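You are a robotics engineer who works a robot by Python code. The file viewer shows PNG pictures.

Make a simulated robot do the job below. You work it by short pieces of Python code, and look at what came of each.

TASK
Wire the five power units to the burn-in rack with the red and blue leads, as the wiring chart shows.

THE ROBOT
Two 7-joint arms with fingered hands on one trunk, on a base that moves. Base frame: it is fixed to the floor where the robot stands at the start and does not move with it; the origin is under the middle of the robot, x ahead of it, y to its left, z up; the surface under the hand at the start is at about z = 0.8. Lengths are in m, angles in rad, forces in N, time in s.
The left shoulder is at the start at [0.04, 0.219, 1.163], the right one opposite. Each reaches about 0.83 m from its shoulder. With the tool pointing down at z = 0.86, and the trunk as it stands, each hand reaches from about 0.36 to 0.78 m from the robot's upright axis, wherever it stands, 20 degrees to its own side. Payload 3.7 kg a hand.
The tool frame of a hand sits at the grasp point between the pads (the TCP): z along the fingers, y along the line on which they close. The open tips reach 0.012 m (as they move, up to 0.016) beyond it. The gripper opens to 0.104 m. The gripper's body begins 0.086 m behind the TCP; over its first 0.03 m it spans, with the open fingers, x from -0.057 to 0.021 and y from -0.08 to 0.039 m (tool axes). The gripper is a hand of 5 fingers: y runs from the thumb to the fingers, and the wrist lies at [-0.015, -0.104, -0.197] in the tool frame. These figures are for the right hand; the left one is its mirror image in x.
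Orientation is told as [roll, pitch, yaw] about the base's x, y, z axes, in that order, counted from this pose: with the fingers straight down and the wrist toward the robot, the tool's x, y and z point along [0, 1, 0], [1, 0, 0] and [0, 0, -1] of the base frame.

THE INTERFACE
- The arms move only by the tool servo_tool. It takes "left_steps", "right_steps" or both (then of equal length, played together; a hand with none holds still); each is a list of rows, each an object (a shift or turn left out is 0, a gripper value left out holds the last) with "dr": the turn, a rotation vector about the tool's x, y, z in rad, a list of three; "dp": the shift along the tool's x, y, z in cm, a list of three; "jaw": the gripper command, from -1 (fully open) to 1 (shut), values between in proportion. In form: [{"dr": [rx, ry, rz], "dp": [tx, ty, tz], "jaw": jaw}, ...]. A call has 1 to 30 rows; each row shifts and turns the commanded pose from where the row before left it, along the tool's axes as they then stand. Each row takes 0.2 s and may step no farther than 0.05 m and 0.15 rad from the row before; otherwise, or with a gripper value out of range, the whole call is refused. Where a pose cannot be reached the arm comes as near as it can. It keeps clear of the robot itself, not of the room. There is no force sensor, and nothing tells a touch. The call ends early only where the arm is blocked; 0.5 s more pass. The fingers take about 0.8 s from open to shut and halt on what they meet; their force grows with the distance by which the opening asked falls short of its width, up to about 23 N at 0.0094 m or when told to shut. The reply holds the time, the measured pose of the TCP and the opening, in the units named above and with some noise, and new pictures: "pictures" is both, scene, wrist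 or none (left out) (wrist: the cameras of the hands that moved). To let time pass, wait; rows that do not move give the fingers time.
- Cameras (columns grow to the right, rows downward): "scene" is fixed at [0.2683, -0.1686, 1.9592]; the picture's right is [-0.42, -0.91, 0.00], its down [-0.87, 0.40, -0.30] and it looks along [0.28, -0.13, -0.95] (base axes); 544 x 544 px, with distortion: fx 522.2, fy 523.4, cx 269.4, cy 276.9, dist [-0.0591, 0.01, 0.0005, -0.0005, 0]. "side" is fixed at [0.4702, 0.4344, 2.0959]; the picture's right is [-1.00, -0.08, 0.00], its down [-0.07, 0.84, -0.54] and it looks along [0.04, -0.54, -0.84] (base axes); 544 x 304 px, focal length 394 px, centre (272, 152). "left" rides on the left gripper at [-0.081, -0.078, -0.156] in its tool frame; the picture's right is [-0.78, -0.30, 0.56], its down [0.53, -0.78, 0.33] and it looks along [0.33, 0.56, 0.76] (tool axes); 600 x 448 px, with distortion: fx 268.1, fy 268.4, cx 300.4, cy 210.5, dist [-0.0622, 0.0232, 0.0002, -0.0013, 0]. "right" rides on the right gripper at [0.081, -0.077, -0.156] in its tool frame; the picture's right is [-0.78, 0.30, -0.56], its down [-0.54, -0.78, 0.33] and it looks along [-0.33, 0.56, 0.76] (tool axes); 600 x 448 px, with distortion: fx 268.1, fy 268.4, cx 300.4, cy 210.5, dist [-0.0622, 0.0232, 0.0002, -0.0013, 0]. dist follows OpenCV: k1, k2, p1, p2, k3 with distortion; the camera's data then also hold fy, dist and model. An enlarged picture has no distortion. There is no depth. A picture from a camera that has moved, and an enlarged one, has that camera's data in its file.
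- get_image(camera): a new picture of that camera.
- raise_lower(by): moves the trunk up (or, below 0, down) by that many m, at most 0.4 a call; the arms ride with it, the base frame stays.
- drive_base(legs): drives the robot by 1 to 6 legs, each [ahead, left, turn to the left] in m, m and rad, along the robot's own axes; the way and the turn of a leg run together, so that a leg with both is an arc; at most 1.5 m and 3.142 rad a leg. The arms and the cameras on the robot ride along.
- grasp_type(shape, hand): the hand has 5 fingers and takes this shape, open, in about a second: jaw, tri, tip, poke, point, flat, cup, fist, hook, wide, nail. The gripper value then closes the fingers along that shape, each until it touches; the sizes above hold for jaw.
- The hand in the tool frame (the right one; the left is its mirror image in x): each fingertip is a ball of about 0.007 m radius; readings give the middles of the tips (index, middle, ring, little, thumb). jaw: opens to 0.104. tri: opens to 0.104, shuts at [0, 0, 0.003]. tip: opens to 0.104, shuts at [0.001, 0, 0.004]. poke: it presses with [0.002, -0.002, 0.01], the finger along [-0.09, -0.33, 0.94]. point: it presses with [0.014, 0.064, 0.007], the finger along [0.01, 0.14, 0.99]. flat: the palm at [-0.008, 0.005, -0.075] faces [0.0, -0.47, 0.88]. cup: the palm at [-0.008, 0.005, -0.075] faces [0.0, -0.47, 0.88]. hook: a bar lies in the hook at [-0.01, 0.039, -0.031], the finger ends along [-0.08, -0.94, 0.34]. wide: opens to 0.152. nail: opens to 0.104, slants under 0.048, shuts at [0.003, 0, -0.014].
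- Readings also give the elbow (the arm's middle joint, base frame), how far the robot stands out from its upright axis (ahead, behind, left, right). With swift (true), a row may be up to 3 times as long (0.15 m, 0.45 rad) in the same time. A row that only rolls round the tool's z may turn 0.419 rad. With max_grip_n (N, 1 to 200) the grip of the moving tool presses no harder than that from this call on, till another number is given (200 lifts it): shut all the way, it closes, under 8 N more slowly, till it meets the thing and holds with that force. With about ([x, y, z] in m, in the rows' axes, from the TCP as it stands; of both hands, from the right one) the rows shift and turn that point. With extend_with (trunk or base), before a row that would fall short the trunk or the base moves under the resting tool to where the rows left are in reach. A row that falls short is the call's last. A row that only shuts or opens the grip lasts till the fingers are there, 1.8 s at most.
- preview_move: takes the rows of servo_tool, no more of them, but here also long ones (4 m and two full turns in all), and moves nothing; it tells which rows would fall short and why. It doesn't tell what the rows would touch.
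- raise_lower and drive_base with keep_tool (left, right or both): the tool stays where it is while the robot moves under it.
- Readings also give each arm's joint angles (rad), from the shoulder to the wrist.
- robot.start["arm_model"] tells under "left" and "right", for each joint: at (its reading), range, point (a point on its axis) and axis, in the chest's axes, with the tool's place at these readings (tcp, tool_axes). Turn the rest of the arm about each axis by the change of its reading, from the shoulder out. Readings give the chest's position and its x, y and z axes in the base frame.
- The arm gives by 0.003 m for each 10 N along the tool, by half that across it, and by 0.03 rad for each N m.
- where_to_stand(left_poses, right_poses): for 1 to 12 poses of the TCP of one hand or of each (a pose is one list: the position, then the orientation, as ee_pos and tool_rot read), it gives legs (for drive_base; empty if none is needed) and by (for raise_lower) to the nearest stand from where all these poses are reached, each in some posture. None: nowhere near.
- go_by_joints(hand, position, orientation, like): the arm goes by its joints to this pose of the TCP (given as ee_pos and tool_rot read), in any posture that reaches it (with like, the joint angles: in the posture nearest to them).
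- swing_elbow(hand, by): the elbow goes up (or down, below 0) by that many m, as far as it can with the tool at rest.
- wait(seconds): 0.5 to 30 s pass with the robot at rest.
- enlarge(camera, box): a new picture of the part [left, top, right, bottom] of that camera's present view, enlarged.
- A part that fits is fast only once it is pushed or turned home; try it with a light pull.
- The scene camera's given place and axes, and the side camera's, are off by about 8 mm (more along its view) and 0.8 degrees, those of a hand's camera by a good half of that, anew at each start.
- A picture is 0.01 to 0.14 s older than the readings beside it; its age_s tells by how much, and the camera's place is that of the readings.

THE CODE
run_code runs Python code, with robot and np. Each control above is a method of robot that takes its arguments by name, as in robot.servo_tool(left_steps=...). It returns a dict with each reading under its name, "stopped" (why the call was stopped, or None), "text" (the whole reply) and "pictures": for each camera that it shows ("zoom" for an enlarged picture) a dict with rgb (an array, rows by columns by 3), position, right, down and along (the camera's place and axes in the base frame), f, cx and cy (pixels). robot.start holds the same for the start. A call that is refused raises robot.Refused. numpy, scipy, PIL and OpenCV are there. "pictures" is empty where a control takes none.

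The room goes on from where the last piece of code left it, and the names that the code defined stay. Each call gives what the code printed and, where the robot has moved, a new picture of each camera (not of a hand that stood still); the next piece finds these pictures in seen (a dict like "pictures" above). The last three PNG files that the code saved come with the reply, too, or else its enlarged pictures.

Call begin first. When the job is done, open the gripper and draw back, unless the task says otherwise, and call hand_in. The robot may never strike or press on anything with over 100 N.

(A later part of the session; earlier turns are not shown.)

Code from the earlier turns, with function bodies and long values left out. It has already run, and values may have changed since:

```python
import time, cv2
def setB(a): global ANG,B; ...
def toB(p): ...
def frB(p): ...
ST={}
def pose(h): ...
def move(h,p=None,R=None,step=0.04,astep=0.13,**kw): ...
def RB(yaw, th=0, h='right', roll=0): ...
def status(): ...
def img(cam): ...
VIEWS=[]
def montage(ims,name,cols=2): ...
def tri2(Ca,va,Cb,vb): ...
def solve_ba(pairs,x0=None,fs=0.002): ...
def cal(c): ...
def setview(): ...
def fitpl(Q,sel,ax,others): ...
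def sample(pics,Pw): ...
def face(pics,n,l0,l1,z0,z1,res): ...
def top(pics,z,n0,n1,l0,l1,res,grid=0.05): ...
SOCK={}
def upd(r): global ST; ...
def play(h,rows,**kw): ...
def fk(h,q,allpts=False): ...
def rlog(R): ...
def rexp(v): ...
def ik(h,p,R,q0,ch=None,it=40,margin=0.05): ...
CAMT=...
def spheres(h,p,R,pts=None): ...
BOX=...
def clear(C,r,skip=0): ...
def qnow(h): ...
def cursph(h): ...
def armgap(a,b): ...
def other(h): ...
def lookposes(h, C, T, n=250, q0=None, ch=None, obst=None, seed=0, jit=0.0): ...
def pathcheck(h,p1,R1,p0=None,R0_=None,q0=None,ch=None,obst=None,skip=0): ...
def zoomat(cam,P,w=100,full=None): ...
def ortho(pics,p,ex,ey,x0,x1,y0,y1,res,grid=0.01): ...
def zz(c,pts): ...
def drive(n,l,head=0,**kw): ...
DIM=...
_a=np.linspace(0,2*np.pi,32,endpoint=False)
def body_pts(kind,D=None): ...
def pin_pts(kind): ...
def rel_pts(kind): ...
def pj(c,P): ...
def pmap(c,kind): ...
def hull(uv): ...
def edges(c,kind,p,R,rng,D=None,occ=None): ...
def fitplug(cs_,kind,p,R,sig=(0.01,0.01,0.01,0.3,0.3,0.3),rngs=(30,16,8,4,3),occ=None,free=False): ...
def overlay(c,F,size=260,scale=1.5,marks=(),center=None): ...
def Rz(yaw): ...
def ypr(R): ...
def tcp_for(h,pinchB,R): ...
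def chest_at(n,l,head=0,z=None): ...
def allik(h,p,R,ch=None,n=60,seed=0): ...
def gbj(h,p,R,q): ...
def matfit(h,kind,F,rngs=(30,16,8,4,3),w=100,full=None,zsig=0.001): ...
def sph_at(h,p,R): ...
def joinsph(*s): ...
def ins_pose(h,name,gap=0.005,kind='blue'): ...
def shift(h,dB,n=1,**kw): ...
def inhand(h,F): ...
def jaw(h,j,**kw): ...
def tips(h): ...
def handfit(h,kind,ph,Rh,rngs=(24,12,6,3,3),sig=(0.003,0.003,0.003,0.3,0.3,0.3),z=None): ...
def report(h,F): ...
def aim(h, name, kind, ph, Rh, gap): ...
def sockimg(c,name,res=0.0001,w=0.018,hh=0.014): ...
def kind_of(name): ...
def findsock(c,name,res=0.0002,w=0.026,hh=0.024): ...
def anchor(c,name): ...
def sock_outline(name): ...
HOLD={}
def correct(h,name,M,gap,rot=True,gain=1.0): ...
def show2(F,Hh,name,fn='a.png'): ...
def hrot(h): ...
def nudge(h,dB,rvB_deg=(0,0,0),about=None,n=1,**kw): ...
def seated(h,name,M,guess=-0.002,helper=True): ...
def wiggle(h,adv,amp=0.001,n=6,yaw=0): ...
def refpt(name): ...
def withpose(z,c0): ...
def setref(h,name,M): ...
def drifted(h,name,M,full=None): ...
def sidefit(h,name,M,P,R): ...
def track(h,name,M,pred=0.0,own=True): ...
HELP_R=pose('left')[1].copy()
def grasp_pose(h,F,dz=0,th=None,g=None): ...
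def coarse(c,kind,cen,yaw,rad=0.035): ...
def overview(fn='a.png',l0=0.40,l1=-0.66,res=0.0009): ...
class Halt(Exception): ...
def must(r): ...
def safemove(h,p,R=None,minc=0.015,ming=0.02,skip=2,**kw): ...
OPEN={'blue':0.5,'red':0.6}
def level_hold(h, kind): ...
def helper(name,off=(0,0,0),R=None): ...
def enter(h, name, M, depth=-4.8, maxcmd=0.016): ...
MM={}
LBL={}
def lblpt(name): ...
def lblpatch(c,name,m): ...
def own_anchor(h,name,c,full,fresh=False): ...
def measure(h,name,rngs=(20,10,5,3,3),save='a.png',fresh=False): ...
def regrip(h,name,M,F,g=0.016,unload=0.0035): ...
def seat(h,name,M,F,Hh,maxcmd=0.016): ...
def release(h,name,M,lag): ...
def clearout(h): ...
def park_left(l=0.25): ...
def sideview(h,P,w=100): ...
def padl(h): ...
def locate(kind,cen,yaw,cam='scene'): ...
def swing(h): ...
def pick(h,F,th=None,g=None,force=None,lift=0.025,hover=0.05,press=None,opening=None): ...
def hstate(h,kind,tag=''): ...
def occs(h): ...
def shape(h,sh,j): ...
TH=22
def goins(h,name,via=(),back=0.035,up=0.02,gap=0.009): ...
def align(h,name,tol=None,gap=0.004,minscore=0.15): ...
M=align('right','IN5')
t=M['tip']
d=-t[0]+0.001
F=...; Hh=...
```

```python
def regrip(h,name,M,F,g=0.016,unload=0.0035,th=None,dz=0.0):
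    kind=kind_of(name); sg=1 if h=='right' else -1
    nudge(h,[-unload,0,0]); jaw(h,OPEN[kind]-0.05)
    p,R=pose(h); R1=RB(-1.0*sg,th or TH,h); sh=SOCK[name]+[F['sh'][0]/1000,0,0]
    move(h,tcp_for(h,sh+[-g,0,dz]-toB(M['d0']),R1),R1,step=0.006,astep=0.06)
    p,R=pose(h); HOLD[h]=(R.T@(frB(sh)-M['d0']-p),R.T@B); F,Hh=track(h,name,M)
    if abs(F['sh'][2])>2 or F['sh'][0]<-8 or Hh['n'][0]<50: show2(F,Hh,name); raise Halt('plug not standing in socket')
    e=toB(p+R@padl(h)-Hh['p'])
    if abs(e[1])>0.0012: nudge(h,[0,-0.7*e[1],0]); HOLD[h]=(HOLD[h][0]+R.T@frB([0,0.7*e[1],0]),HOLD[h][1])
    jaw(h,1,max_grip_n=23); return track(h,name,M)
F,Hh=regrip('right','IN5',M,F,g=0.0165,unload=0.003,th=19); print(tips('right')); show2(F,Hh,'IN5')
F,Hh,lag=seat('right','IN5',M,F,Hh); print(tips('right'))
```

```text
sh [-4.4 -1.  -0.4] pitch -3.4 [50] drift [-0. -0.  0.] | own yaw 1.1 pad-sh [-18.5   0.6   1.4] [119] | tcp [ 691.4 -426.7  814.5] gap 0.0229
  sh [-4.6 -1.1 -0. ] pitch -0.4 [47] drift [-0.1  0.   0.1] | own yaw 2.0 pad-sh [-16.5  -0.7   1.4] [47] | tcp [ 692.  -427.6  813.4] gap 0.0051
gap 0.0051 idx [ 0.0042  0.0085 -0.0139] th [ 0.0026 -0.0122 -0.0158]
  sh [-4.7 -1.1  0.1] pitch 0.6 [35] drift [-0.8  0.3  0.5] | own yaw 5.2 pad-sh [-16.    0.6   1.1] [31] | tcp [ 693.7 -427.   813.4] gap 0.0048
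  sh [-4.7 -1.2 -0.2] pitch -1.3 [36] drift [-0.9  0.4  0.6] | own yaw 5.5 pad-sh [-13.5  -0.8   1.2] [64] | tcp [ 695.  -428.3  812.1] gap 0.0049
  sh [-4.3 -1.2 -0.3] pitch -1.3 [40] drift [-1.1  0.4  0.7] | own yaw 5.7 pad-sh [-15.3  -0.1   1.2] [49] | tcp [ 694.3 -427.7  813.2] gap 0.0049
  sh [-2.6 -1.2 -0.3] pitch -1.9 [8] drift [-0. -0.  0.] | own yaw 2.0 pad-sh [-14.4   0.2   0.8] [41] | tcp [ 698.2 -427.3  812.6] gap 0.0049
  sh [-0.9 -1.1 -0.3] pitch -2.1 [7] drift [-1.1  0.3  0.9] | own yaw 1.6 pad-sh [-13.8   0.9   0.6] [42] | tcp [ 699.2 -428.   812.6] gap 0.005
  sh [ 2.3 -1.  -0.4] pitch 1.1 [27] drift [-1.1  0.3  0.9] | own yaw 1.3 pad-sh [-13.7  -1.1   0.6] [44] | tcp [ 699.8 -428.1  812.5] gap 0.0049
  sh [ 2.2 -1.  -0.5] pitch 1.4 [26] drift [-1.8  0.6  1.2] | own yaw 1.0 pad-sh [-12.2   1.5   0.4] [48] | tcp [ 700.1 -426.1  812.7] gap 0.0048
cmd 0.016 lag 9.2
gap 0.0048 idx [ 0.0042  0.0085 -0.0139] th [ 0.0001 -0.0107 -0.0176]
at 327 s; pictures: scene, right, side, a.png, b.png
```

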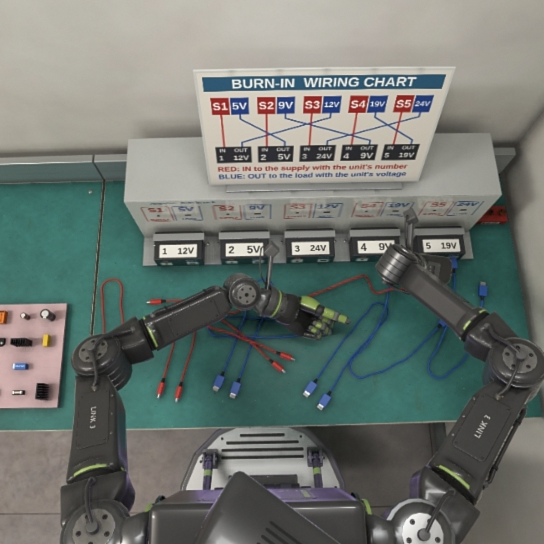

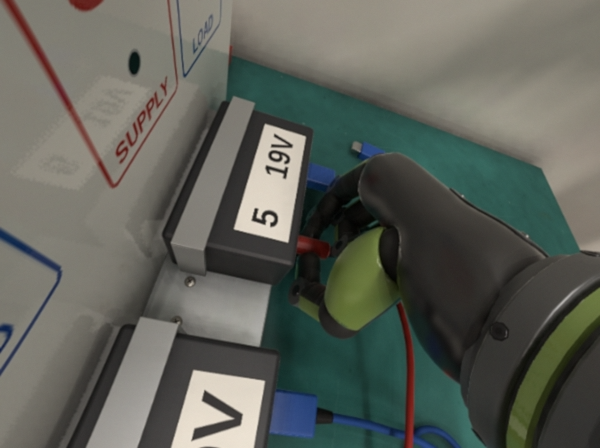

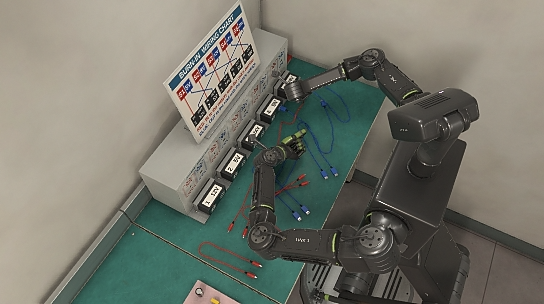

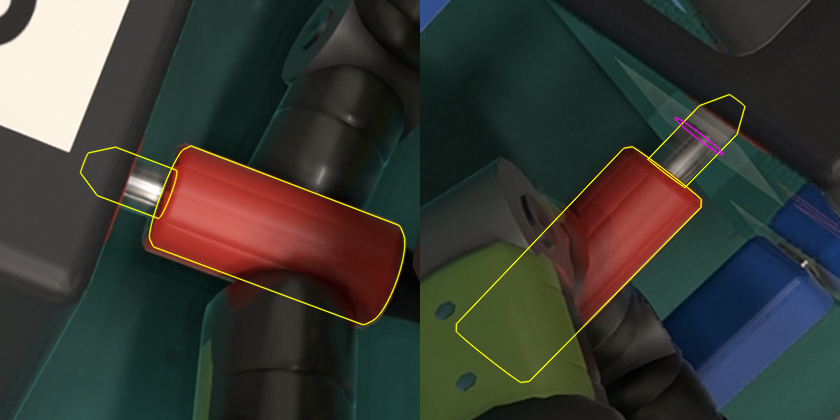

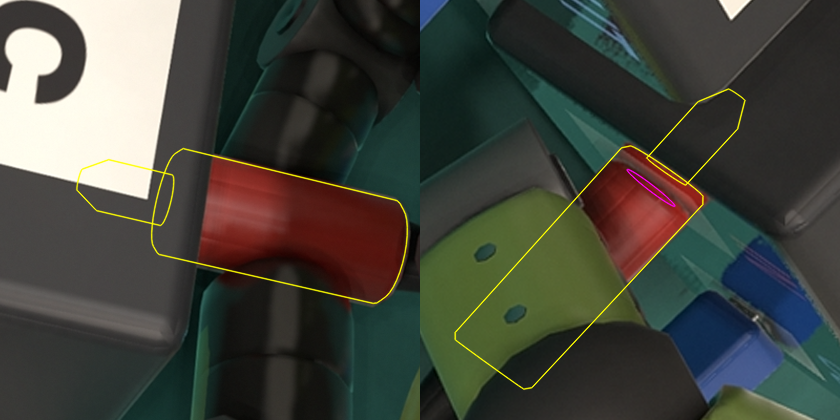

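```python
def release(h,name,M,lag):
    nudge(h,[-max(0,lag-3)/1000,0,0],n=2); jaw(h,OPEN[kind_of(name)]-0.07); nudge(h,[-0.004,0,0.003])
release('right','IN5',M,11.5); clearout('right'); shape('right','tip',0.6)
def inspect(h,names,fn='a.png'):
    ims=[]; full=img(h)
    for nm in names:
        s=SOCK[nm]; z=zoomat(h,frB(s-[0.008,0,0]),full=full); ims.append(top([z],s[2],s[0]-0.03,s[0]+0.008,s[1]+0.016,s[1]-0.016,0.0001,0)); cv2.putText(ims[-1],nm,(5,20),0,0.6,(255,255,0),1)
    montage(ims,fn,min(4,len(ims))); print('camera at',toB(cal(full)['position']))
R=RB(0,28); ct=CAMT['right'][0]
safemove('right',frB([0.706,-0.40,1.04])-R@ct,R); inspect('right',['OUT4','IN5','OUT5']); status()
```

```text
camera at [ 0.7046 -0.3959  1.0417]
left B [ 0.5522 -0.2115  0.9101] z [-0.34 -0.92  0.18] x [-0.94  0.33 -0.12] gap 0.0074 tip elb [0.458 0.252 1.011] q [ 1.07  0.27 -1.44  1.4   2.1  -0.78  1.8 ]
right B [ 0.7076 -0.4768  0.866 ] z [ 0.48 -0.01 -0.88] x [ 0.88 -0.    0.48] gap 0.0198 tip elb [ 0.36  -0.51   1.132] q [ 1.46  1.02 -1.82  1.61 -2.46  1.37 -0.56]
base B [ 0.1461 -0.0325] head -0.3 chest z 1.1571 t 335.6
at 336 s; pictures: scene, right, side, a.png
```

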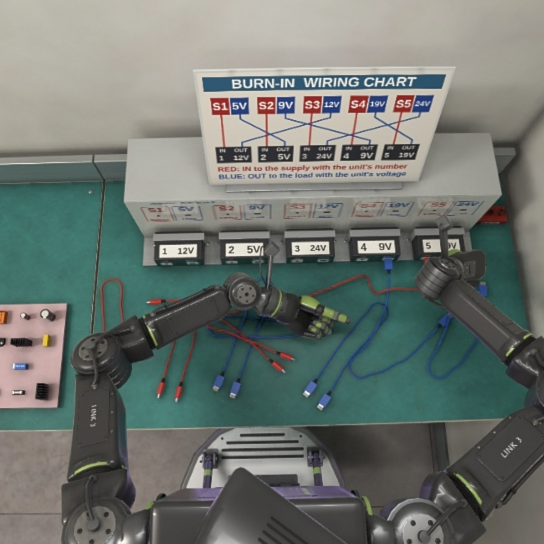

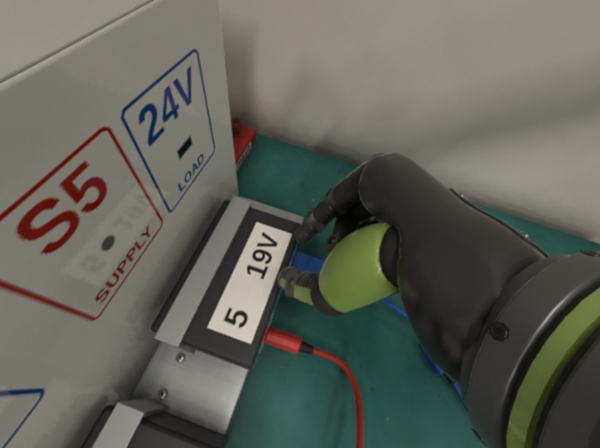

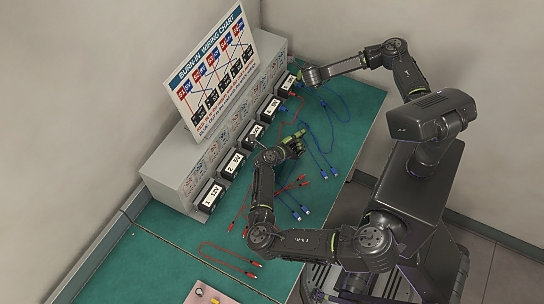

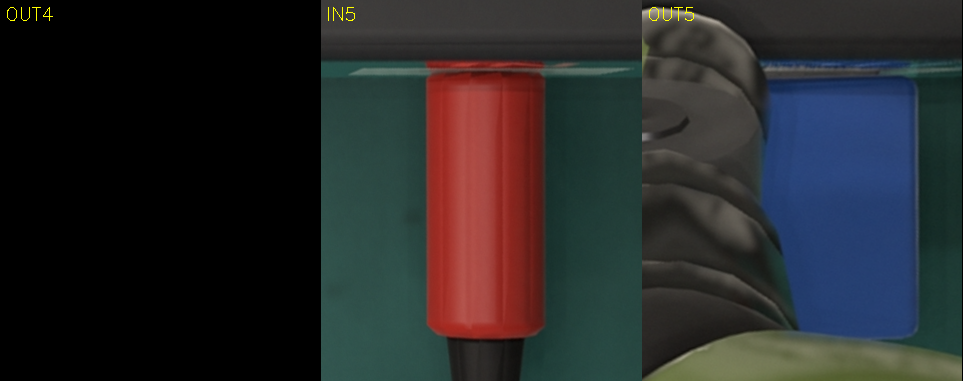

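```python
nudge('right',[0,0,0.03],n=2)
safemove('left',frB([0.52,0.0,1.0]),HELP_R,skip=0)
safemove('right',frB([0.706,-0.31,1.07])-R@ct,R,skip=0); inspect('right',['OUT4','IN5','OUT5'])
```

```text
camera at [ 0.7052 -0.304   1.0708]
at 340 s; pictures: scene, right, left, side, a.png
```

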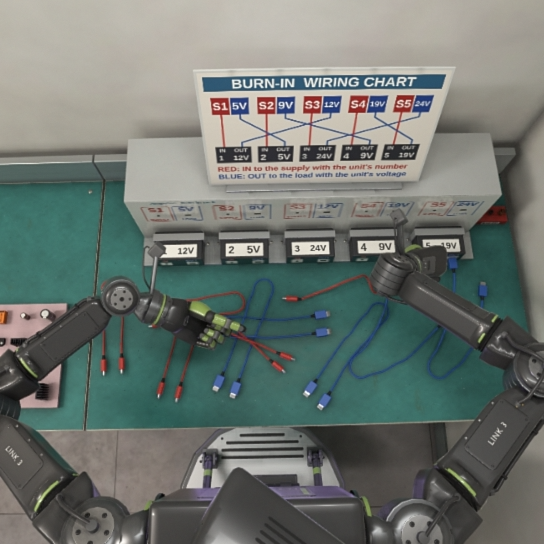

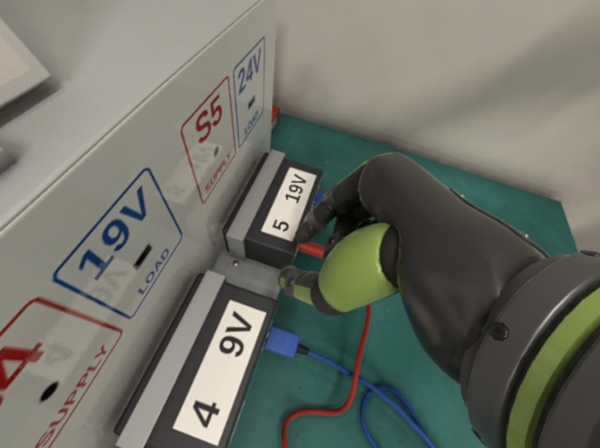

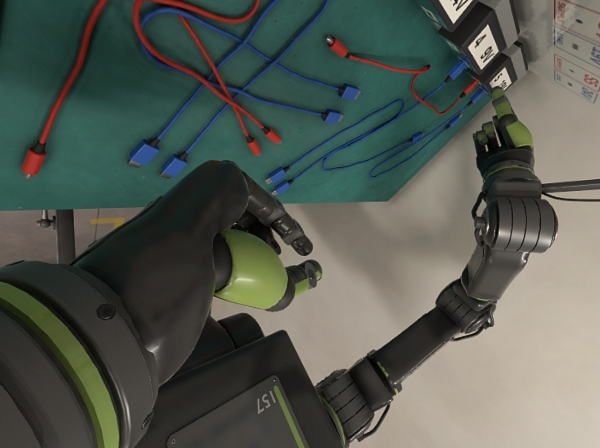

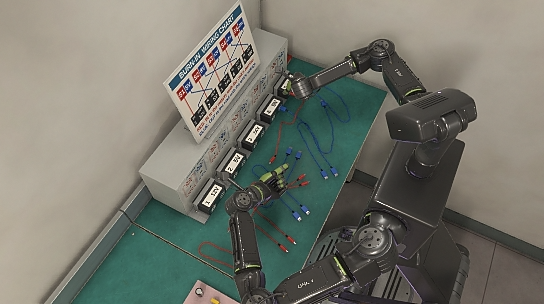

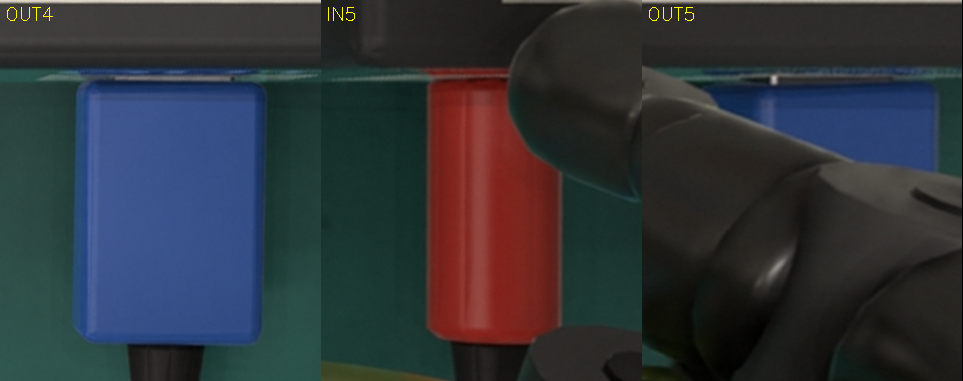

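```python
def repush(h,name,cmd=0.011,g=0.017,th=28):
    kind=kind_of(name); sg=1 if h=='right' else -1; R=RB(-sg,th,h); p=tcp_for(h,SOCK[name]+[-g,0,0.0005],R); jaw(h,OPEN[kind]-0.03)
    safemove(h,p+frB([-0.012,0,0.035]),R,skip=0,minc=0.003); must(move(h,p,R,step=0.01))
    pp,RR=pose(h); Hh=handfit(h,kind,RR.T@(frB(SOCK[name])-pp),RR.T@B,sig=(0.003,0.003,0.0005,0.02,0.02,0.1)); e=toB(pp+RR@padl(h)-Hh['p']); print('pad-sh',(e*1000).round(1),Hh['n'])
    if Hh['n'][0]<60 or abs(e[1])>0.004: raise Halt('repush')
    if abs(e[1])>0.001: nudge(h,[0,-0.7*e[1],0])
    jaw(h,1,max_grip_n=23); nudge(h,[cmd,0.0005*sg,0],[0,0,-3.5*sg],n=5); upd(robot.wait(seconds=0.5)); print(toB(pose(h)[0]-pp),tips(h))
    nudge(h,[-cmd+0.003,0,0],[0,0,2*sg],n=3); jaw(h,OPEN[kind]-0.07); nudge(h,[-0.006,0,0.003]); must(nudge(h,[-0.008,0,0.035],n=3))
safemove('right',frB([0.67,-0.47,0.89]),R,skip=0)
repush('right','OUT5')
safemove('right',frB([0.706,-0.45,1.08])-R@ct,R,skip=0); inspect('right',['IN5','OUT5']); status()
```

```text
pad-sh [-16.5   1.9  -0.9] [193]
[ 0.0045 -0.0016 -0.0003] gap 0.0132 idx [-0.0003  0.0138  0.0025] th [-0.0028 -0.0133  0.0021]
camera at [ 0.7052 -0.4464  1.0812]
left B [ 0.5203 -0.0006  1.0012] z [-0.35 -0.92  0.18] x [-0.94  0.33 -0.12] gap 0.0074 tip elb [0.373 0.428 1.071] q [ 1.1   0.92 -1.26  1.86  2.3  -1.02  1.76]
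right B [ 0.7074 -0.528   0.9045] z [ 0.47  0.   -0.88] x [0.88 0.   0.47] gap 0.0311 tip elb [ 0.333 -0.526  1.149] q [ 1.5   1.12 -1.75  1.56 -2.41  1.32 -0.75]
base B [ 0.1461 -0.0325] head -0.3 chest z 1.1598 t 351.8
at 352 s; pictures: scene, right, side, a.png
```

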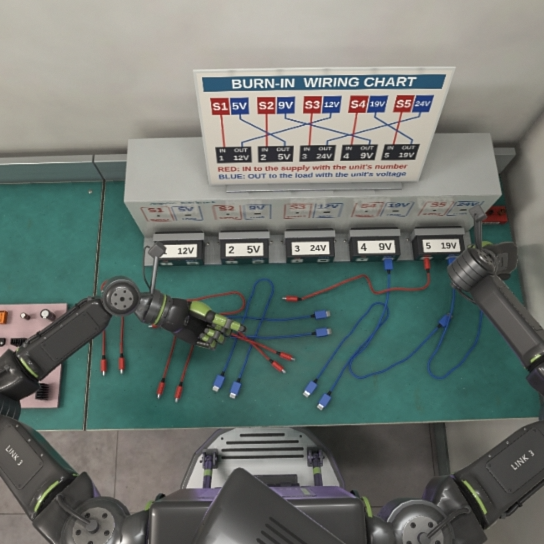

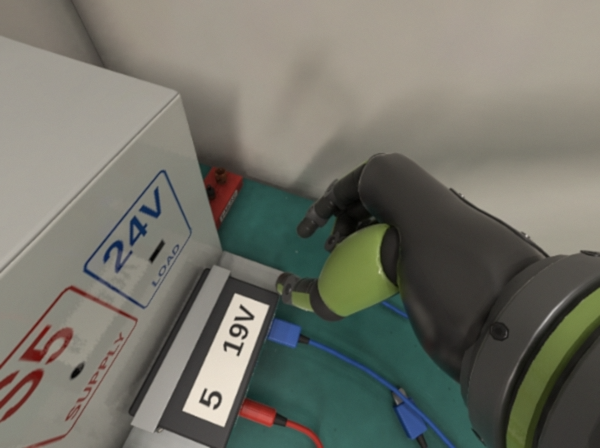

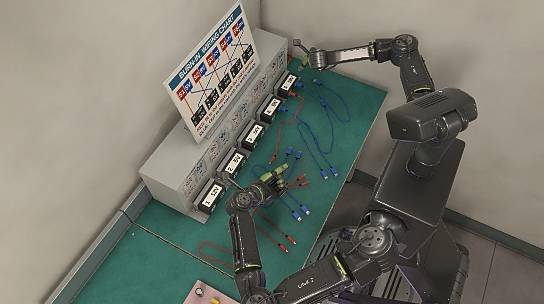

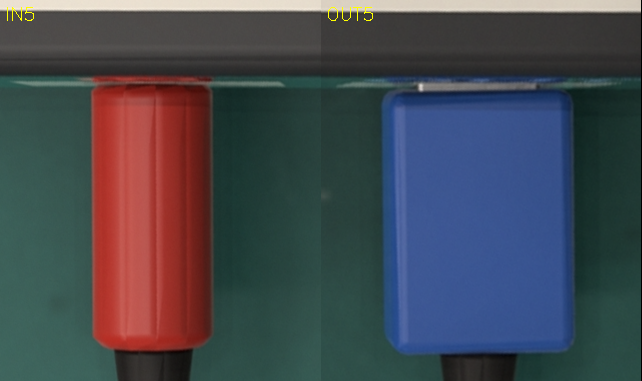

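```python
safemove('right',frB([0.62,-0.40,0.96]),RB(30,20),skip=0); park_left(0.25)
shape('right','nail',0.6); TH=20
F=locate('red',[0.635,-0.115],105)
safemove('right',*grasp_pose('right',F,0.10))
H=pick('right',F,th=20,force=5,press=0.0015,g=0.0135); status()
```

```text
located [ 0.6294 -0.0975  0.8057] [85.3 -0.1 -0. ] [57] [0.46]
mat fit [ 0.6305 -0.0978  0.8059] [85.3 -0.6  0. ] [122] [0.18]
mat fit [ 0.6293 -0.0972  0.8054] [85.1 -0.4  0. ] [115] [0.18]
pad-shoulder in plug axes [-14.2  -4.7   2.9] pad z 0.8083
plug [ 0.6285 -0.0988  0.8289] ypr [83.9  0.1  0. ] n [81] [0.36] idx in plug [-10.3 -11.9   2.7] thumb [-11.3  11.6   4.3] gap 0.0076
left B [0.5002 0.2507 1.0403] z [-0.34 -0.92  0.18] x [-0.94  0.32 -0.13] gap 0.0074 tip elb [0.255 0.493 1.13 ] q [ 1.02  1.37 -1.11  1.58  2.57 -1.6   1.32]
right B [ 0.6288 -0.1078  0.8169] z [ 0.03  0.34 -0.94] x [0.08 0.94 0.34] gap 0.0076 nail elb [ 0.422 -0.443  1.095] q [ 1.31  0.7  -1.83  1.92 -2.67  0.93 -1.27]
base B [ 0.1461 -0.0325] head -0.3 chest z 1.168 t 367.9
at 368 s; pictures: scene, right, left, side, a.png
```

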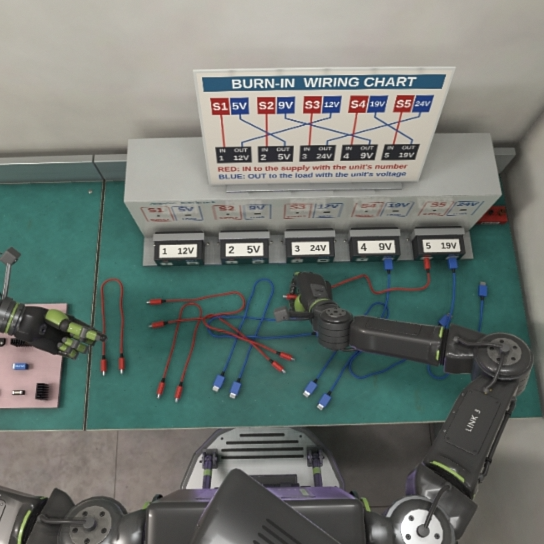

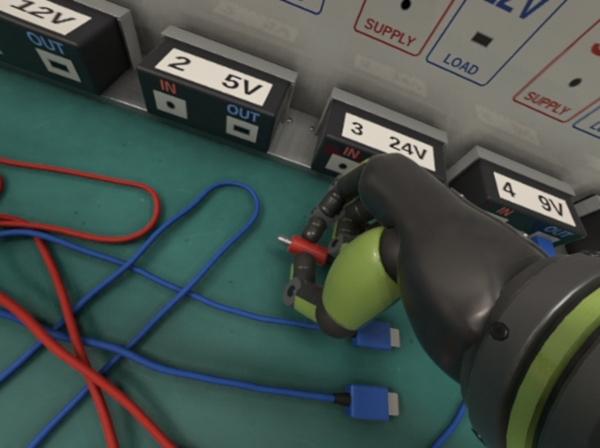

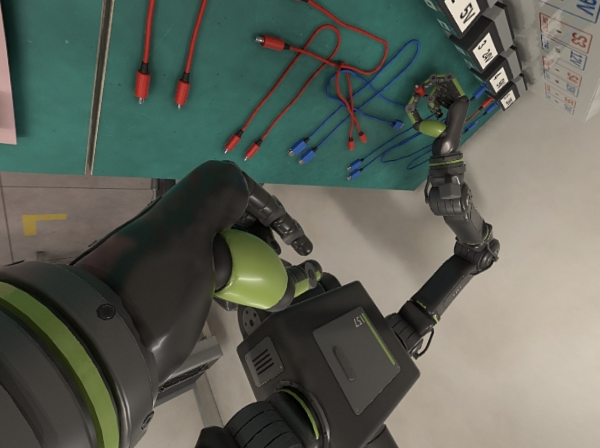

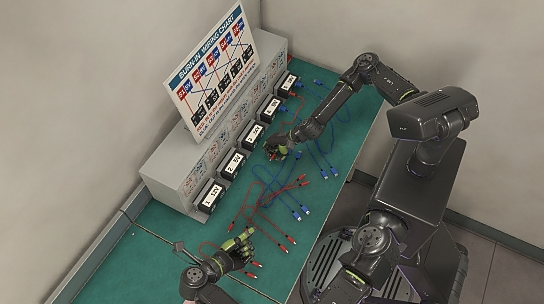

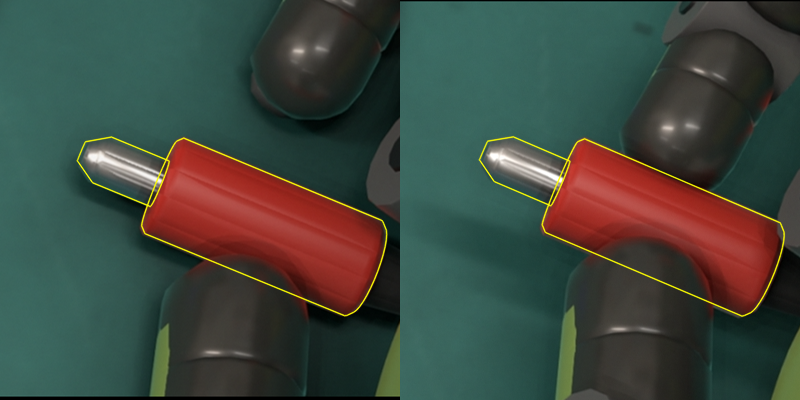

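```python
via=[(frB([0.61,-0.15,0.88]),RB(70,TH)),(frB([0.63,-0.33,0.93]),RB(15,TH))]
goins('right','S5',via,up=0.005,gap=0.016); helper('S5'); status()
M=measure('right','S5'); MM['S5']=M
```

```text
anchor score 0.36 [-1.3 -0.5 -0.1]
plug [ 0.7619 -0.4245  0.9282] ypr [-1.1 -2.1  0.2] n [63] [0.94] idx in plug [-10.  -12.3   2.3] thumb [-11.4  11.1   3.9] gap 0.0076
left B [ 0.6263 -0.2101  1.0096] z [-0.34 -0.92  0.17] x [-0.94  0.32 -0.12] gap 0.0074 tip elb [0.485 0.224 1.068] q [ 1.24  0.18 -1.29  1.17  2.15 -1.02  1.84]
right B [ 0.7524 -0.4271  0.9151] z [ 0.35  0.01 -0.94] x [0.94 0.01 0.35] gap 0.0076 nail elb [ 0.411 -0.464  1.132] q [ 1.44  0.8  -1.59  1.39 -2.36  1.57 -0.83]
base B [ 0.1461 -0.0325] head -0.3 chest z 1.1656 t 379.2
S5 tip [-15.68  -2.44  -1.66] ypr [ 1.1 -3.7  0.1] n [53, 20] [0.87, 0.25] shifts [-0.4  1.1 -0.5] [-0.9  0.6 -1.7] [0.51, 0.09] ph [12.7 -1.3 -8.9]
at 379 s; pictures: scene, right, left, side, a.png
```

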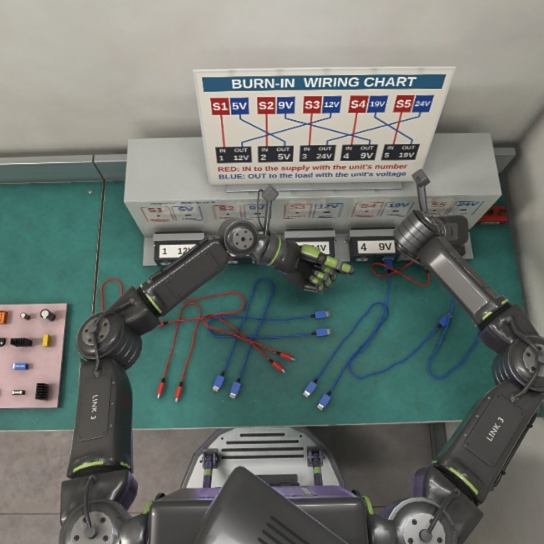

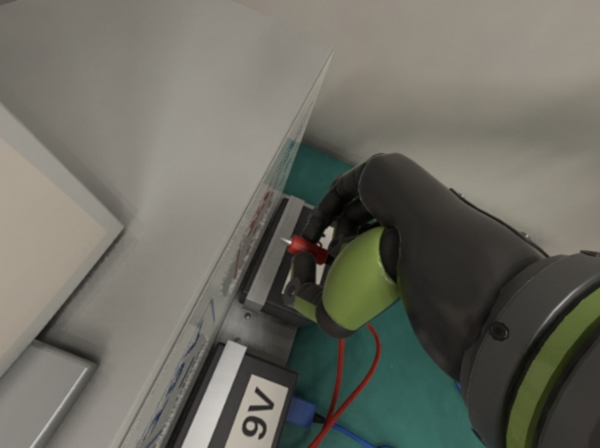

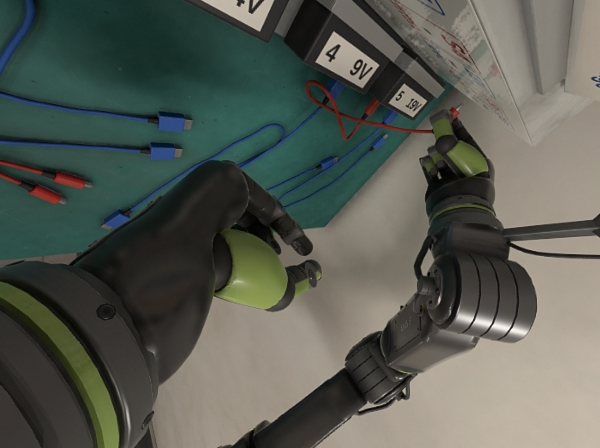

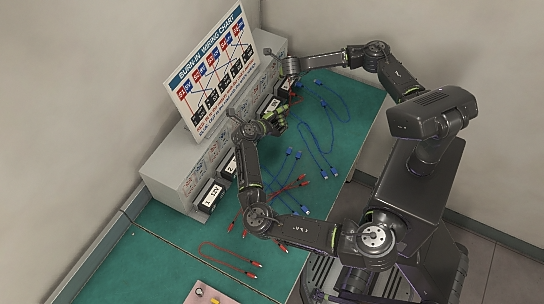

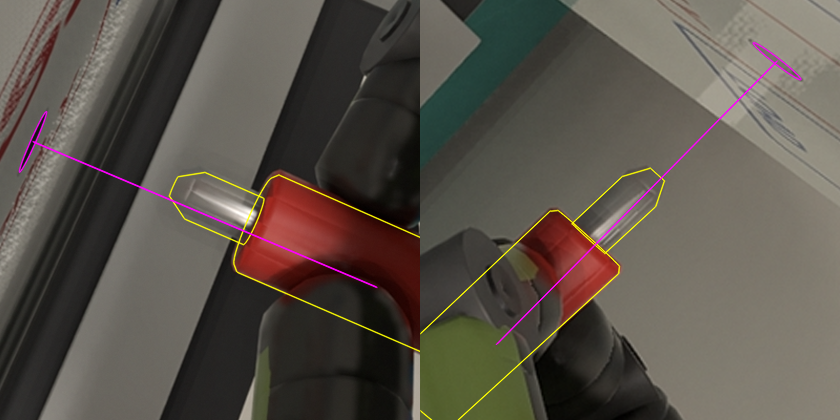

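```python
helper('S5',off=[-0.03,0,0])
M=align('right','S5',gap=0.007)
```

```text
S5 tip [-15.84  -2.27  -0.02] ypr [ 1.4 -5.3  0.1] n [71, 22] [0.61, 0.2] shifts [-0.2  0.5 -0.3] [-1.4  0.5 -2. ] [0.54, 0.19] ph [13.5  0.8 -7. ]
S5 tip [-6.99  5.66  7.38] ypr [ 2.9 -6.5 -0.1] n [107, 0] [0.47, None] shifts [-0.7 -0.2  0.2] [-0.6 -9.8 20.5] [-0.42, 0.18] ph [13.5  0.8 -7. ]
Traceback (most recent call last):
  File "code68", line 2, in <module>
    M=align('right','S5',gap=0.007)
  File "code60", line 5, in align
    if min(c['score'] for c in M['cams'])<minscore or max(np.linalg.norm(c['shift']) for c in M['cams'])>0.006 or min(M['n'])<(20 if kind=='blue' else 9): raise Halt('doubtful measure')
                                                                                                                                                           ^^^^^^^^^^^^^^^^^^^^^^^^^^^^^^
Halt: doubtful measure
at 382 s; pictures: scene, right, left, side, a.png
```

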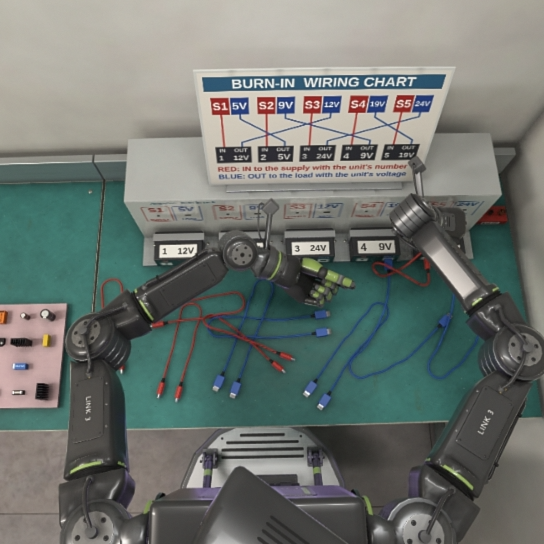

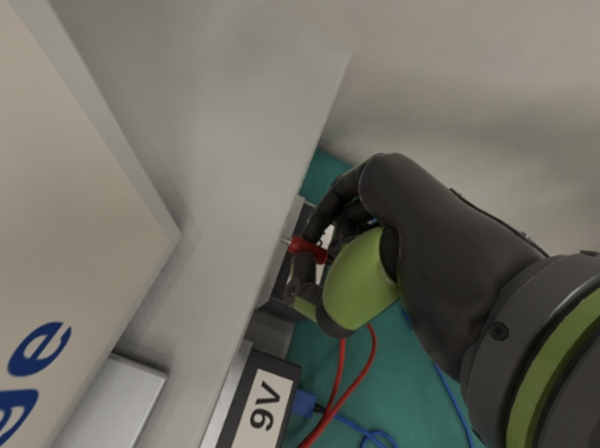

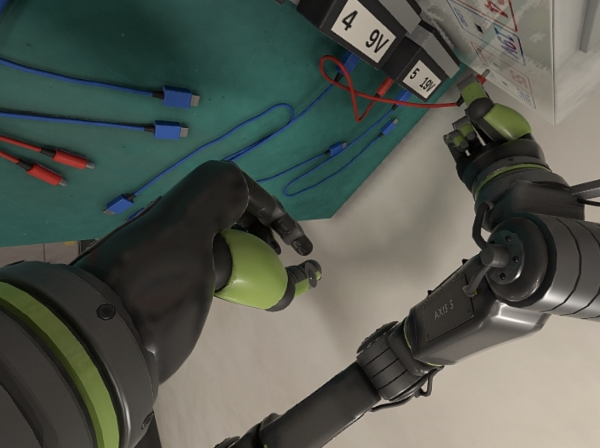

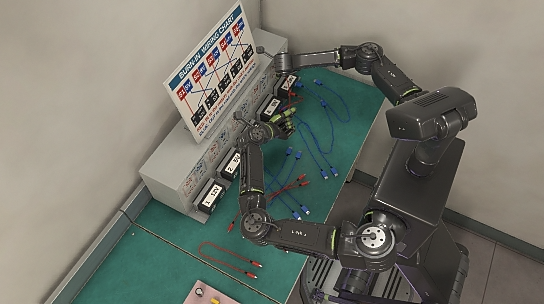

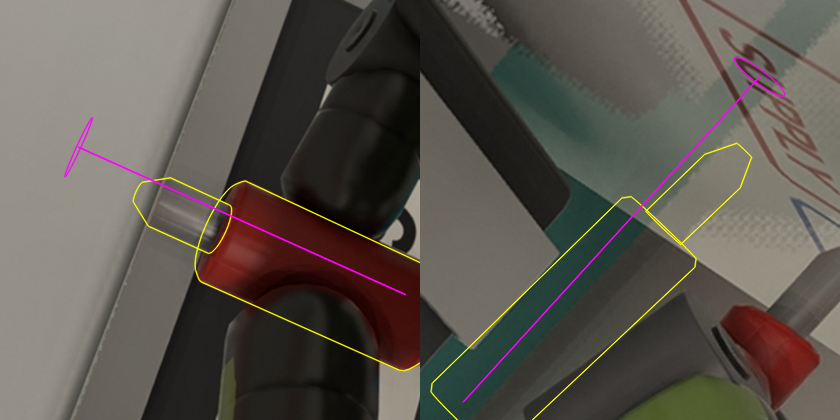

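```python
print(clear(*cursph('right')),hrot('right'))
TPL={}
def chroma(im,kind):
    a=im.astype(np.float32); s=a.sum(2)+30
    return np.maximum((a[...,0]-a[...,1])/s-0.02,0) if kind=='red' else np.maximum((a[...,2]-a[...,1])/s+0.01,0)
def make_tpl(name):
    s=SOCK[name]; k=3 if s[1]>0.1 else (10 if s[1]>-0.25 else 6); pics=VIEWS[k]['ct']; res=0.0002
    im=face(pics,s[0],s[1]+0.01,s[1]-0.01,s[2]-0.007,s[2]+0.007,0.0001)[...,0].astype(float); w=(im<(im.max()+im.min())/2); v,u=np.where(w)
    c=np.array([s[0],s[1]+0.01-u.mean()*1e-4,s[2]+0.007-v.mean()*1e-4])
    TPL[name]=chroma(face(pics,s[0],c[1]+0.031,c[1]-0.031+1e-6,c[2]-0.031+1e-6,c[2]+0.045,res),kind_of(name)); return (c-s)*1000
for nm in SOCK:
    if nm[0] not in 'IO': print(nm,make_tpl(nm).round(2),TPL[nm].shape,end='; ')
def findlabel(c,name,m=0.03):
    s=SOCK[name]; res=0.0002; im=face([c],s[0],s[1]+0.031+m,s[1]-0.031-m+1e-6,s[2]-0.031-m+1e-6,s[2]+0.045+m,res)
    val=(im.sum(2)>0).astype(np.float32); f=cv2.GaussianBlur(chroma(im,kind_of(name)),(0,0),1.5); f=np.minimum(f,np.percentile(f[val>0],99)+1e-4)*val; T=cv2.GaussianBlur(TPL[name],(0,0),1.5)
    cc=lambda a,b:cv2.matchTemplate(a,b,cv2.TM_CCORR); one=np.ones_like(T); N=cc(val,one)+1; sf=cc(f,one); sT=cc(val,T)
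    num=cc(f,T)-sf*sT/N; den=np.sqrt(np.maximum((cc(f*f,one)-sf*sf/N)*(cc(val,T*T)-sT*sT/N),1e-6)); sc_=num/den; sc_[N<0.25*T.size]=-1
    v,u=np.mgrid[:sc_.shape[0],:sc_.shape[1]]; D=frB(np.dstack([0*u,m-u*res,m-v*res])); w=frB(s)-c['position']; w/=np.linalg.norm(w)
    sc_[np.linalg.norm(D-(D@w)[...,None]*w,axis=2)>0.005]=-1
    v,u=np.unravel_index(sc_.argmax(),sc_.shape); return frB(s)+D[v,u],float(sc_.max())
def findsock(c,name,res=0.0002,w=0.034,hh=0.026):
    s=SOCK[name]; im=face([c],s[0],s[1]+w,s[1]-w,s[2]-hh,s[2]+hh,res)
    g=im[...,0].astype(np.float32); valid=(im.sum(2)>0)
    y,x=np.mgrid[-25:26,-45:46]*res
    d=np.hypot(x,y)-0.0035 if kind_of(name)=='red' else np.maximum(np.abs(x)-0.007,np.abs(y)-0.003)
    inn=((d<0)&(d>-0.0015)).astype(np.float32); out=((d>0)&(d<0.0015)).astype(np.float32)
    lg=np.log(g+10); sc_=cv2.filter2D(lg,-1,out/out.sum()-inn/inn.sum())
    ker=out/out.sum(); m=cv2.filter2D(lg,-1,ker); sdo=np.sqrt(np.maximum(cv2.filter2D(lg*lg,-1,ker)-m*m,0))
    tot=sc_-0.7*sdo; tot[cv2.erode(valid.astype(np.uint8),np.ones((51,91),np.uint8),borderValue=0)==0]=-9
    v,u=np.mgrid[:tot.shape[0],:tot.shape[1]]; D=frB(np.dstack([0*u,w-u*res,hh-v*res])); r=frB(s)-c['position']; r/=np.linalg.norm(r)
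    tot[np.linalg.norm(D-(D@r)[...,None]*r,axis=2)>0.005]=-9
    v,u=np.unravel_index(tot.argmax(),tot.shape)
    if tot.max()<-5: return frB(s),-1.0
    wv=sc_[v-5:v+6,u-5:u+6]; wv=np.maximum(wv-0.9*wv.max(),0)+1e-9; yy,xx=np.mgrid[-5:6,-5:6]
    u=u+(wv*xx).sum()/wv.sum(); v=v+(wv*yy).sum()/wv.sum()
    return frB([s[0],s[1]+w-u*res,s[2]+hh-v*res]),float(tot.max())
def anchor(c,name):
    P,sc_=findsock(c,name) if name[0] in 'IO' else findlabel(c,name)
    if name[0] not in 'IO': sc_-=0.3
    v=P-c['position']; v/=np.linalg.norm(v); d=frB(SOCK[name])-P; d-=v*(d@v)
    c=dict(c); c['position']=c['position']+d; c['shift']=d; c['score']=sc_; return c
_own_anchor=own_anchor
def own_anchor(h,name,c,full,fresh=False):
    return _own_anchor(h,name,c,full,fresh) if name[0] in 'IO' else anchor(c,name)
R=RB(-1,21); ph=HOLD['right'][0]
move('right',frB(SOCK['S5']-[0.017+0.0095,0,0])-R@ph,R,step=0.005,astep=0.04)
print(); M=measure('right','S5'); MM['S5']=M
for c in M['cams']:
    P,s_=findsock(c,'S5'); w=P-c['position']; w/=np.linalg.norm(w); d=frB(SOCK['S5'])-P; print('hole check',(toB(d-w*(d@w))*1000).round(2),round(s_,2))
```

```text
(np.float64(-0.015840038680452778), 'chart') [ 0.1  5.3 -0.7]
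S1 [0.   0.14 0.48] (380, 310); 5V [0.   0.18 0.31] (380, 310); S2 [0.   0.2  0.08] (380, 310); 9V [ 0.    0.29 -0.04] (380, 310); S3 [ 0.    0.14 -0.19] (380, 310); 12V [ 0.    0.14 -0.31] (380, 310); S4 [ 0.    0.22 -0.43] (380, 310); 19V [ 0.    0.25 -0.56] (380, 310); S5 [ 0.    0.16 -0.65] (380, 310); 24V [ 0.    0.1  -0.76] (380, 310); 
S5 tip [-17.18   3.75   5.81] ypr [  3.2 -11.6  -0.4] n [74, 4] [0.54, 0.9] shifts [-0.   0.6 -0.3] [-0.3  0.3 -0.8] [0.52, 0.57] ph [13.5  0.8 -7. ]
hole check [0.28 0.04 0.01] 0.57
hole check [ 0.28  0.09 -0.1 ] 0.2
at 382 s; pictures: scene, right, side, a.png
```

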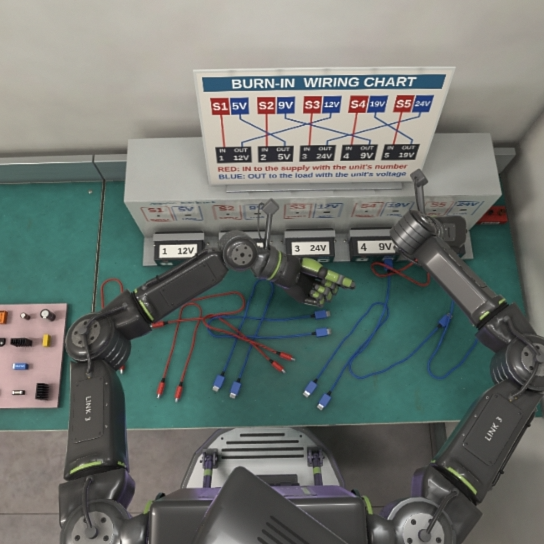

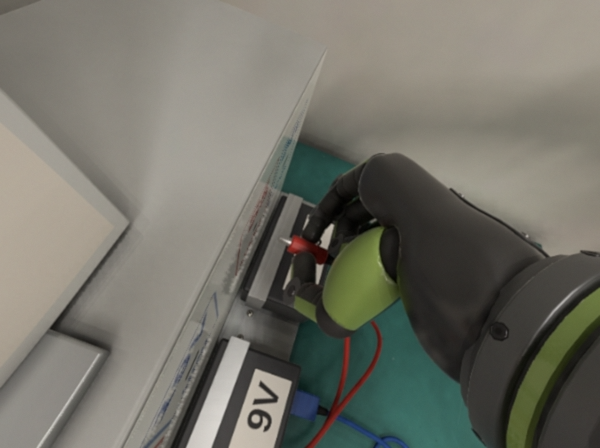

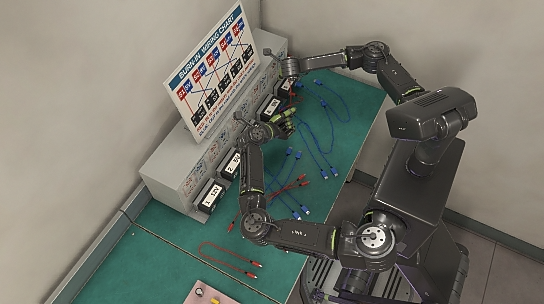

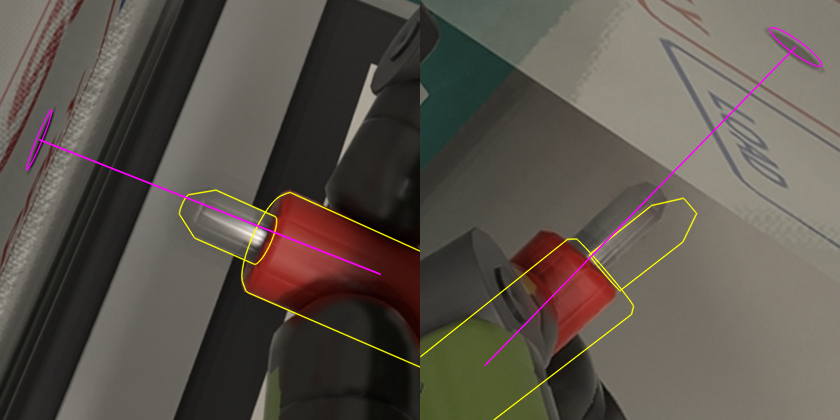

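```python
DIM['red'].update(w=0.00592,t=0.00592,L=0.026,pl=0.0093)
def body_pts(kind,D=None):
    D=D or DIM[kind]; L,w,t=D['L'],D['w'],D['t']; b=0.0006
    if kind=='blue':
        P=[]
        for sx,x in((-1,0),(1,-L)):
            for sy in(-1,1):
                for sz in(-1,1):
                    P+= [[x,sy*(w-b),sz*(t-b)],[x+sx*b,sy*w,sz*(t-b)],[x+sx*b,sy*(w-b),sz*t]]
        return np.array(P)
    b=0.0009
    return np.vstack([np.c_[np.full(32,x),(w-d)*np.cos(_a),(w-d)*np.sin(_a)] for x,d in((0,b),(-b,0),(-L+b,0),(-L,b))])
def clear(C,r,skip=0):
    out={}
    for k,(a,b) in BOX.items():
        Cc=C.copy()
        if k=='chart': Cc[:,0]-=0.268*np.maximum(C[:,2]-1.0,0)
        d=np.linalg.norm(np.maximum(0,np.maximum(np.array(a)-Cc,Cc-np.array(b))),axis=1)-r
        out[k]=d[skip:].min()
    k=min(out,key=out.get); return round(float(out[k]),4),k
def measure(h,name,rngs=(24,12,5,3),save='a.png',fresh=False):
    kind=kind_of(name); p,R=pose(h); ph,Rh=HOLD[h]; P=p+R@ph; RR=R@Rh
    T=(frB(SOCK[name])+P-0.015*RR[:,0])/2; full=img(h); c0=zoomat(h,T,full=full)
    a=anchor(c0,name)
    if name[0] in 'IO' and (a['score']<0.3 or (h,name) not in LBL or fresh): a=own_anchor(h,name,c0,full,fresh)
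    blind=a['score']<0.15
    if blind: d=MM[name]['d0'] if name in MM else frB([-0.0003,0.0008,-0.0004]); a=dict(c0,position=c0['position']+d,shift=d,score=0.151)
    cs_=[a,anchor(zoomat(other(h),T),name)]
    d0=cs_[0]['shift']; oc=[(q+d0,r) for q,r in occs(h)]
    F=fitplug(cs_[:1],kind,P+d0,RR,sig=(0.002,0.002,0.0003,0.005,0.002,0.2),rngs=rngs,occ=oc)
    F=fitplug(cs_,kind,F['p'],F['R'],sig=(0.004,0.004,0.004,0.015,0.1 if kind=='blue' else 0.015,0.2),rngs=(24,12,6,3),occ=oc)
    tip=toB(F['p']+DIM[kind]['pl']*F['R'][:,0])-SOCK[name]; F['tip']=tip; F['d0']=d0; F['blind']=blind
    print(name,'BLIND' if blind else '','tip',(tip*1000).round(2),'ypr',ypr(F['R']),'n',F['n'],F['med'],'shifts',*[(toB(c['shift'])*1000).round(1) for c in cs_],[round(c['score'],2) for c in cs_],'ph',(R.T@(F['p']-d0-p)*1000).round(1))
    if save:
        ax=frB(SOCK[name]+np.array([[0,0,0],[-0.04,0,0]]))
        montage([overlay(c,F,sz,420/sz,marks=[sock_outline(name),ax],center=T) for c,sz in zip(cs_,(400,250))],save)
    return F
p,R=pose('right'); HOLD['right']=(np.array([0.013,-0.0005,-0.008]),R.T@B@rexp([0,np.radians(-3),0]))
M=measure('right','S5'); MM['S5']=M; print(clear(*cursph('right')))
```

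```text
S5  tip [-17.13   1.1    0.62] ypr [-1. -4.  0.] n [67, 9] [0.77, 0.79] shifts [-0.   0.6 -0.3] [-0.3  0.3 -0.8] [0.52, 0.57] ph [12.3  0.4 -7. ]
(0.0245, 'rack')
at 382 s; pictures: a.png
```

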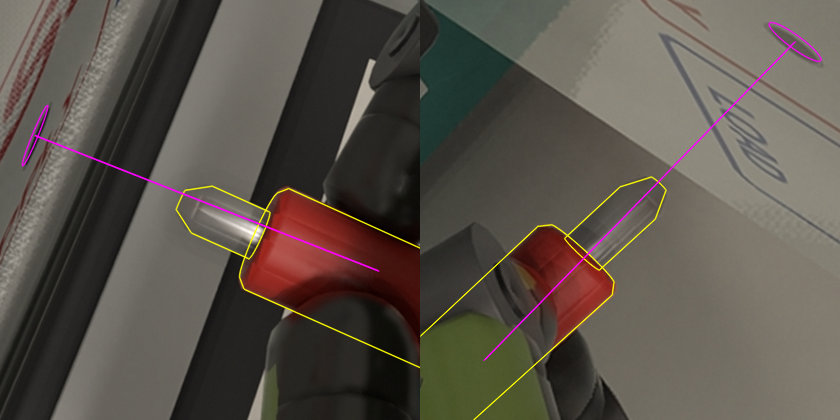

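```python
def align(h,name,tol=None,gap=0.004,minscore=0.15):
    kind=kind_of(name); tol=tol or {'blue':0.0006,'red':0.0007}[kind]
    for k in range(7):
        M=measure(h,name,save='a.png'); MM[name]=M
        if min(c['score'] for c in M['cams'])<minscore or max(np.linalg.norm(c['shift']) for c in M['cams'])>0.006 or min(M['n'])<(20 if kind=='blue' else 7): raise Halt('doubtful measure')
        p,R=pose(h); HOLD[h]=(R.T@(M['p']-M['d0']-p),R.T@M['R'])
        y,pt,ro=ypr(M['R']); t=M['tip']
        if kind=='blue': okr=abs(y)<2.5 and abs(pt)<2.5 and abs(ro)<2.5
        else:
            okr=abs(y)<3; 
            if abs(pt)>8: raise Halt('pitch')
        if okr and np.abs(t[1:]).max()<tol and t[0]>-gap-0.0025: break
        if k==6: print('not converged'); break
        Mc=M if kind=='blue' else dict(M,R=Rz(y),p=M['p']+DIM[kind]['pl']*(M['R'][:,0]-Rz(y)[:,0]))
        correct(h,name,Mc,gap+(0.001 if k==0 else 0),rot=not okr,gain=1.0 if k<2 else 0.7)
    setref(h,name,M); return M
def sidefit(h,name,M,P,R):
    kind=kind_of(name); full=img(other(h)); c0=drifted(h,name,M,full)
    z=withpose(zoomat(other(h),frB(SOCK[name]-[0.012,0,0]),full=full),c0)
    if toB(P)[0]>SOCK[name][0]-0.005:   # hide the mirror image on the face
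        z['rgb']=z['rgb'].copy(); s=SOCK[name]; D=DIM[kind]; X=body_pts(kind)*[-1,1,1]; X=frB(s+X*[1,1.25,1.25]+[0.0022,0,0]); uv=pj(z,X); m=np.zeros(z['rgb'].shape[:2],np.uint8); cv2.fillConvexPoly(m,np.round(uv[hull(uv)]).astype(np.int32),1)
        uv=pj(z,frB(s+body_pts(kind)*[1,1.1,1.1]+[0.0005,0,0])); cv2.fillConvexPoly(m,np.round(uv[hull(uv)]).astype(np.int32),0); z['rgb'][m>0]=(z['rgb'][m>0].mean(1,keepdims=True)).astype(np.uint8)
    F=fitplug([z],kind,P,R,sig=(0.003,0.0005,0.002,0.03,0.15 if kind=='blue' else 0.04,0.02),rngs=(20,10,5,3),occ=[(q+M['d0'],r) for q,r in occs(h)])
    M['pnow']=F['p']; F['sh']=(toB(F['p'])-SOCK[name])*1000; F['drift']=toB(c0['position']-M['cams'][1]['position'])*1000
    return F
M=align('right','S5',gap=0.015)
t=M['tip']; d=-t[0]-0.003; nudge('right',[d,-0.7*t[1],-0.7*t[2]],n=3); F,Hh=track('right','S5',M,d); show2(F,Hh,'S5','b.png'); print(clear(*cursph('right')))
```

```text
S5  tip [-17.13   1.1    0.62] ypr [-0.9 -4.1  0. ] n [73, 9] [0.51, 0.8] shifts [-0.   0.6 -0.3] [-0.3  0.3 -0.8] [0.52, 0.57] ph [12.3  0.4 -7. ]
S5  tip [-15.83  -0.1    0.26] ypr [-0.7 -5.   0. ] n [76, 22] [0.68, 0.26] shifts [-0.2 -0.3  0.1] [-0.3  0.2 -0.7] [0.54, 0.56] ph [14.  -0.2 -7. ]
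  sh [-12.3   0.   -0.5] pitch -5.0 [0] drift [-0.1  0.1 -0.1] | own yaw -0.9 pad-sh [-11.2  -0.2   3.1] [83] | tcp [ 764.8 -424.2  917.1] gap 0.0076
(0.0111, 'rack')
at 384 s; pictures: scene, right, side, a.png, b.png
```

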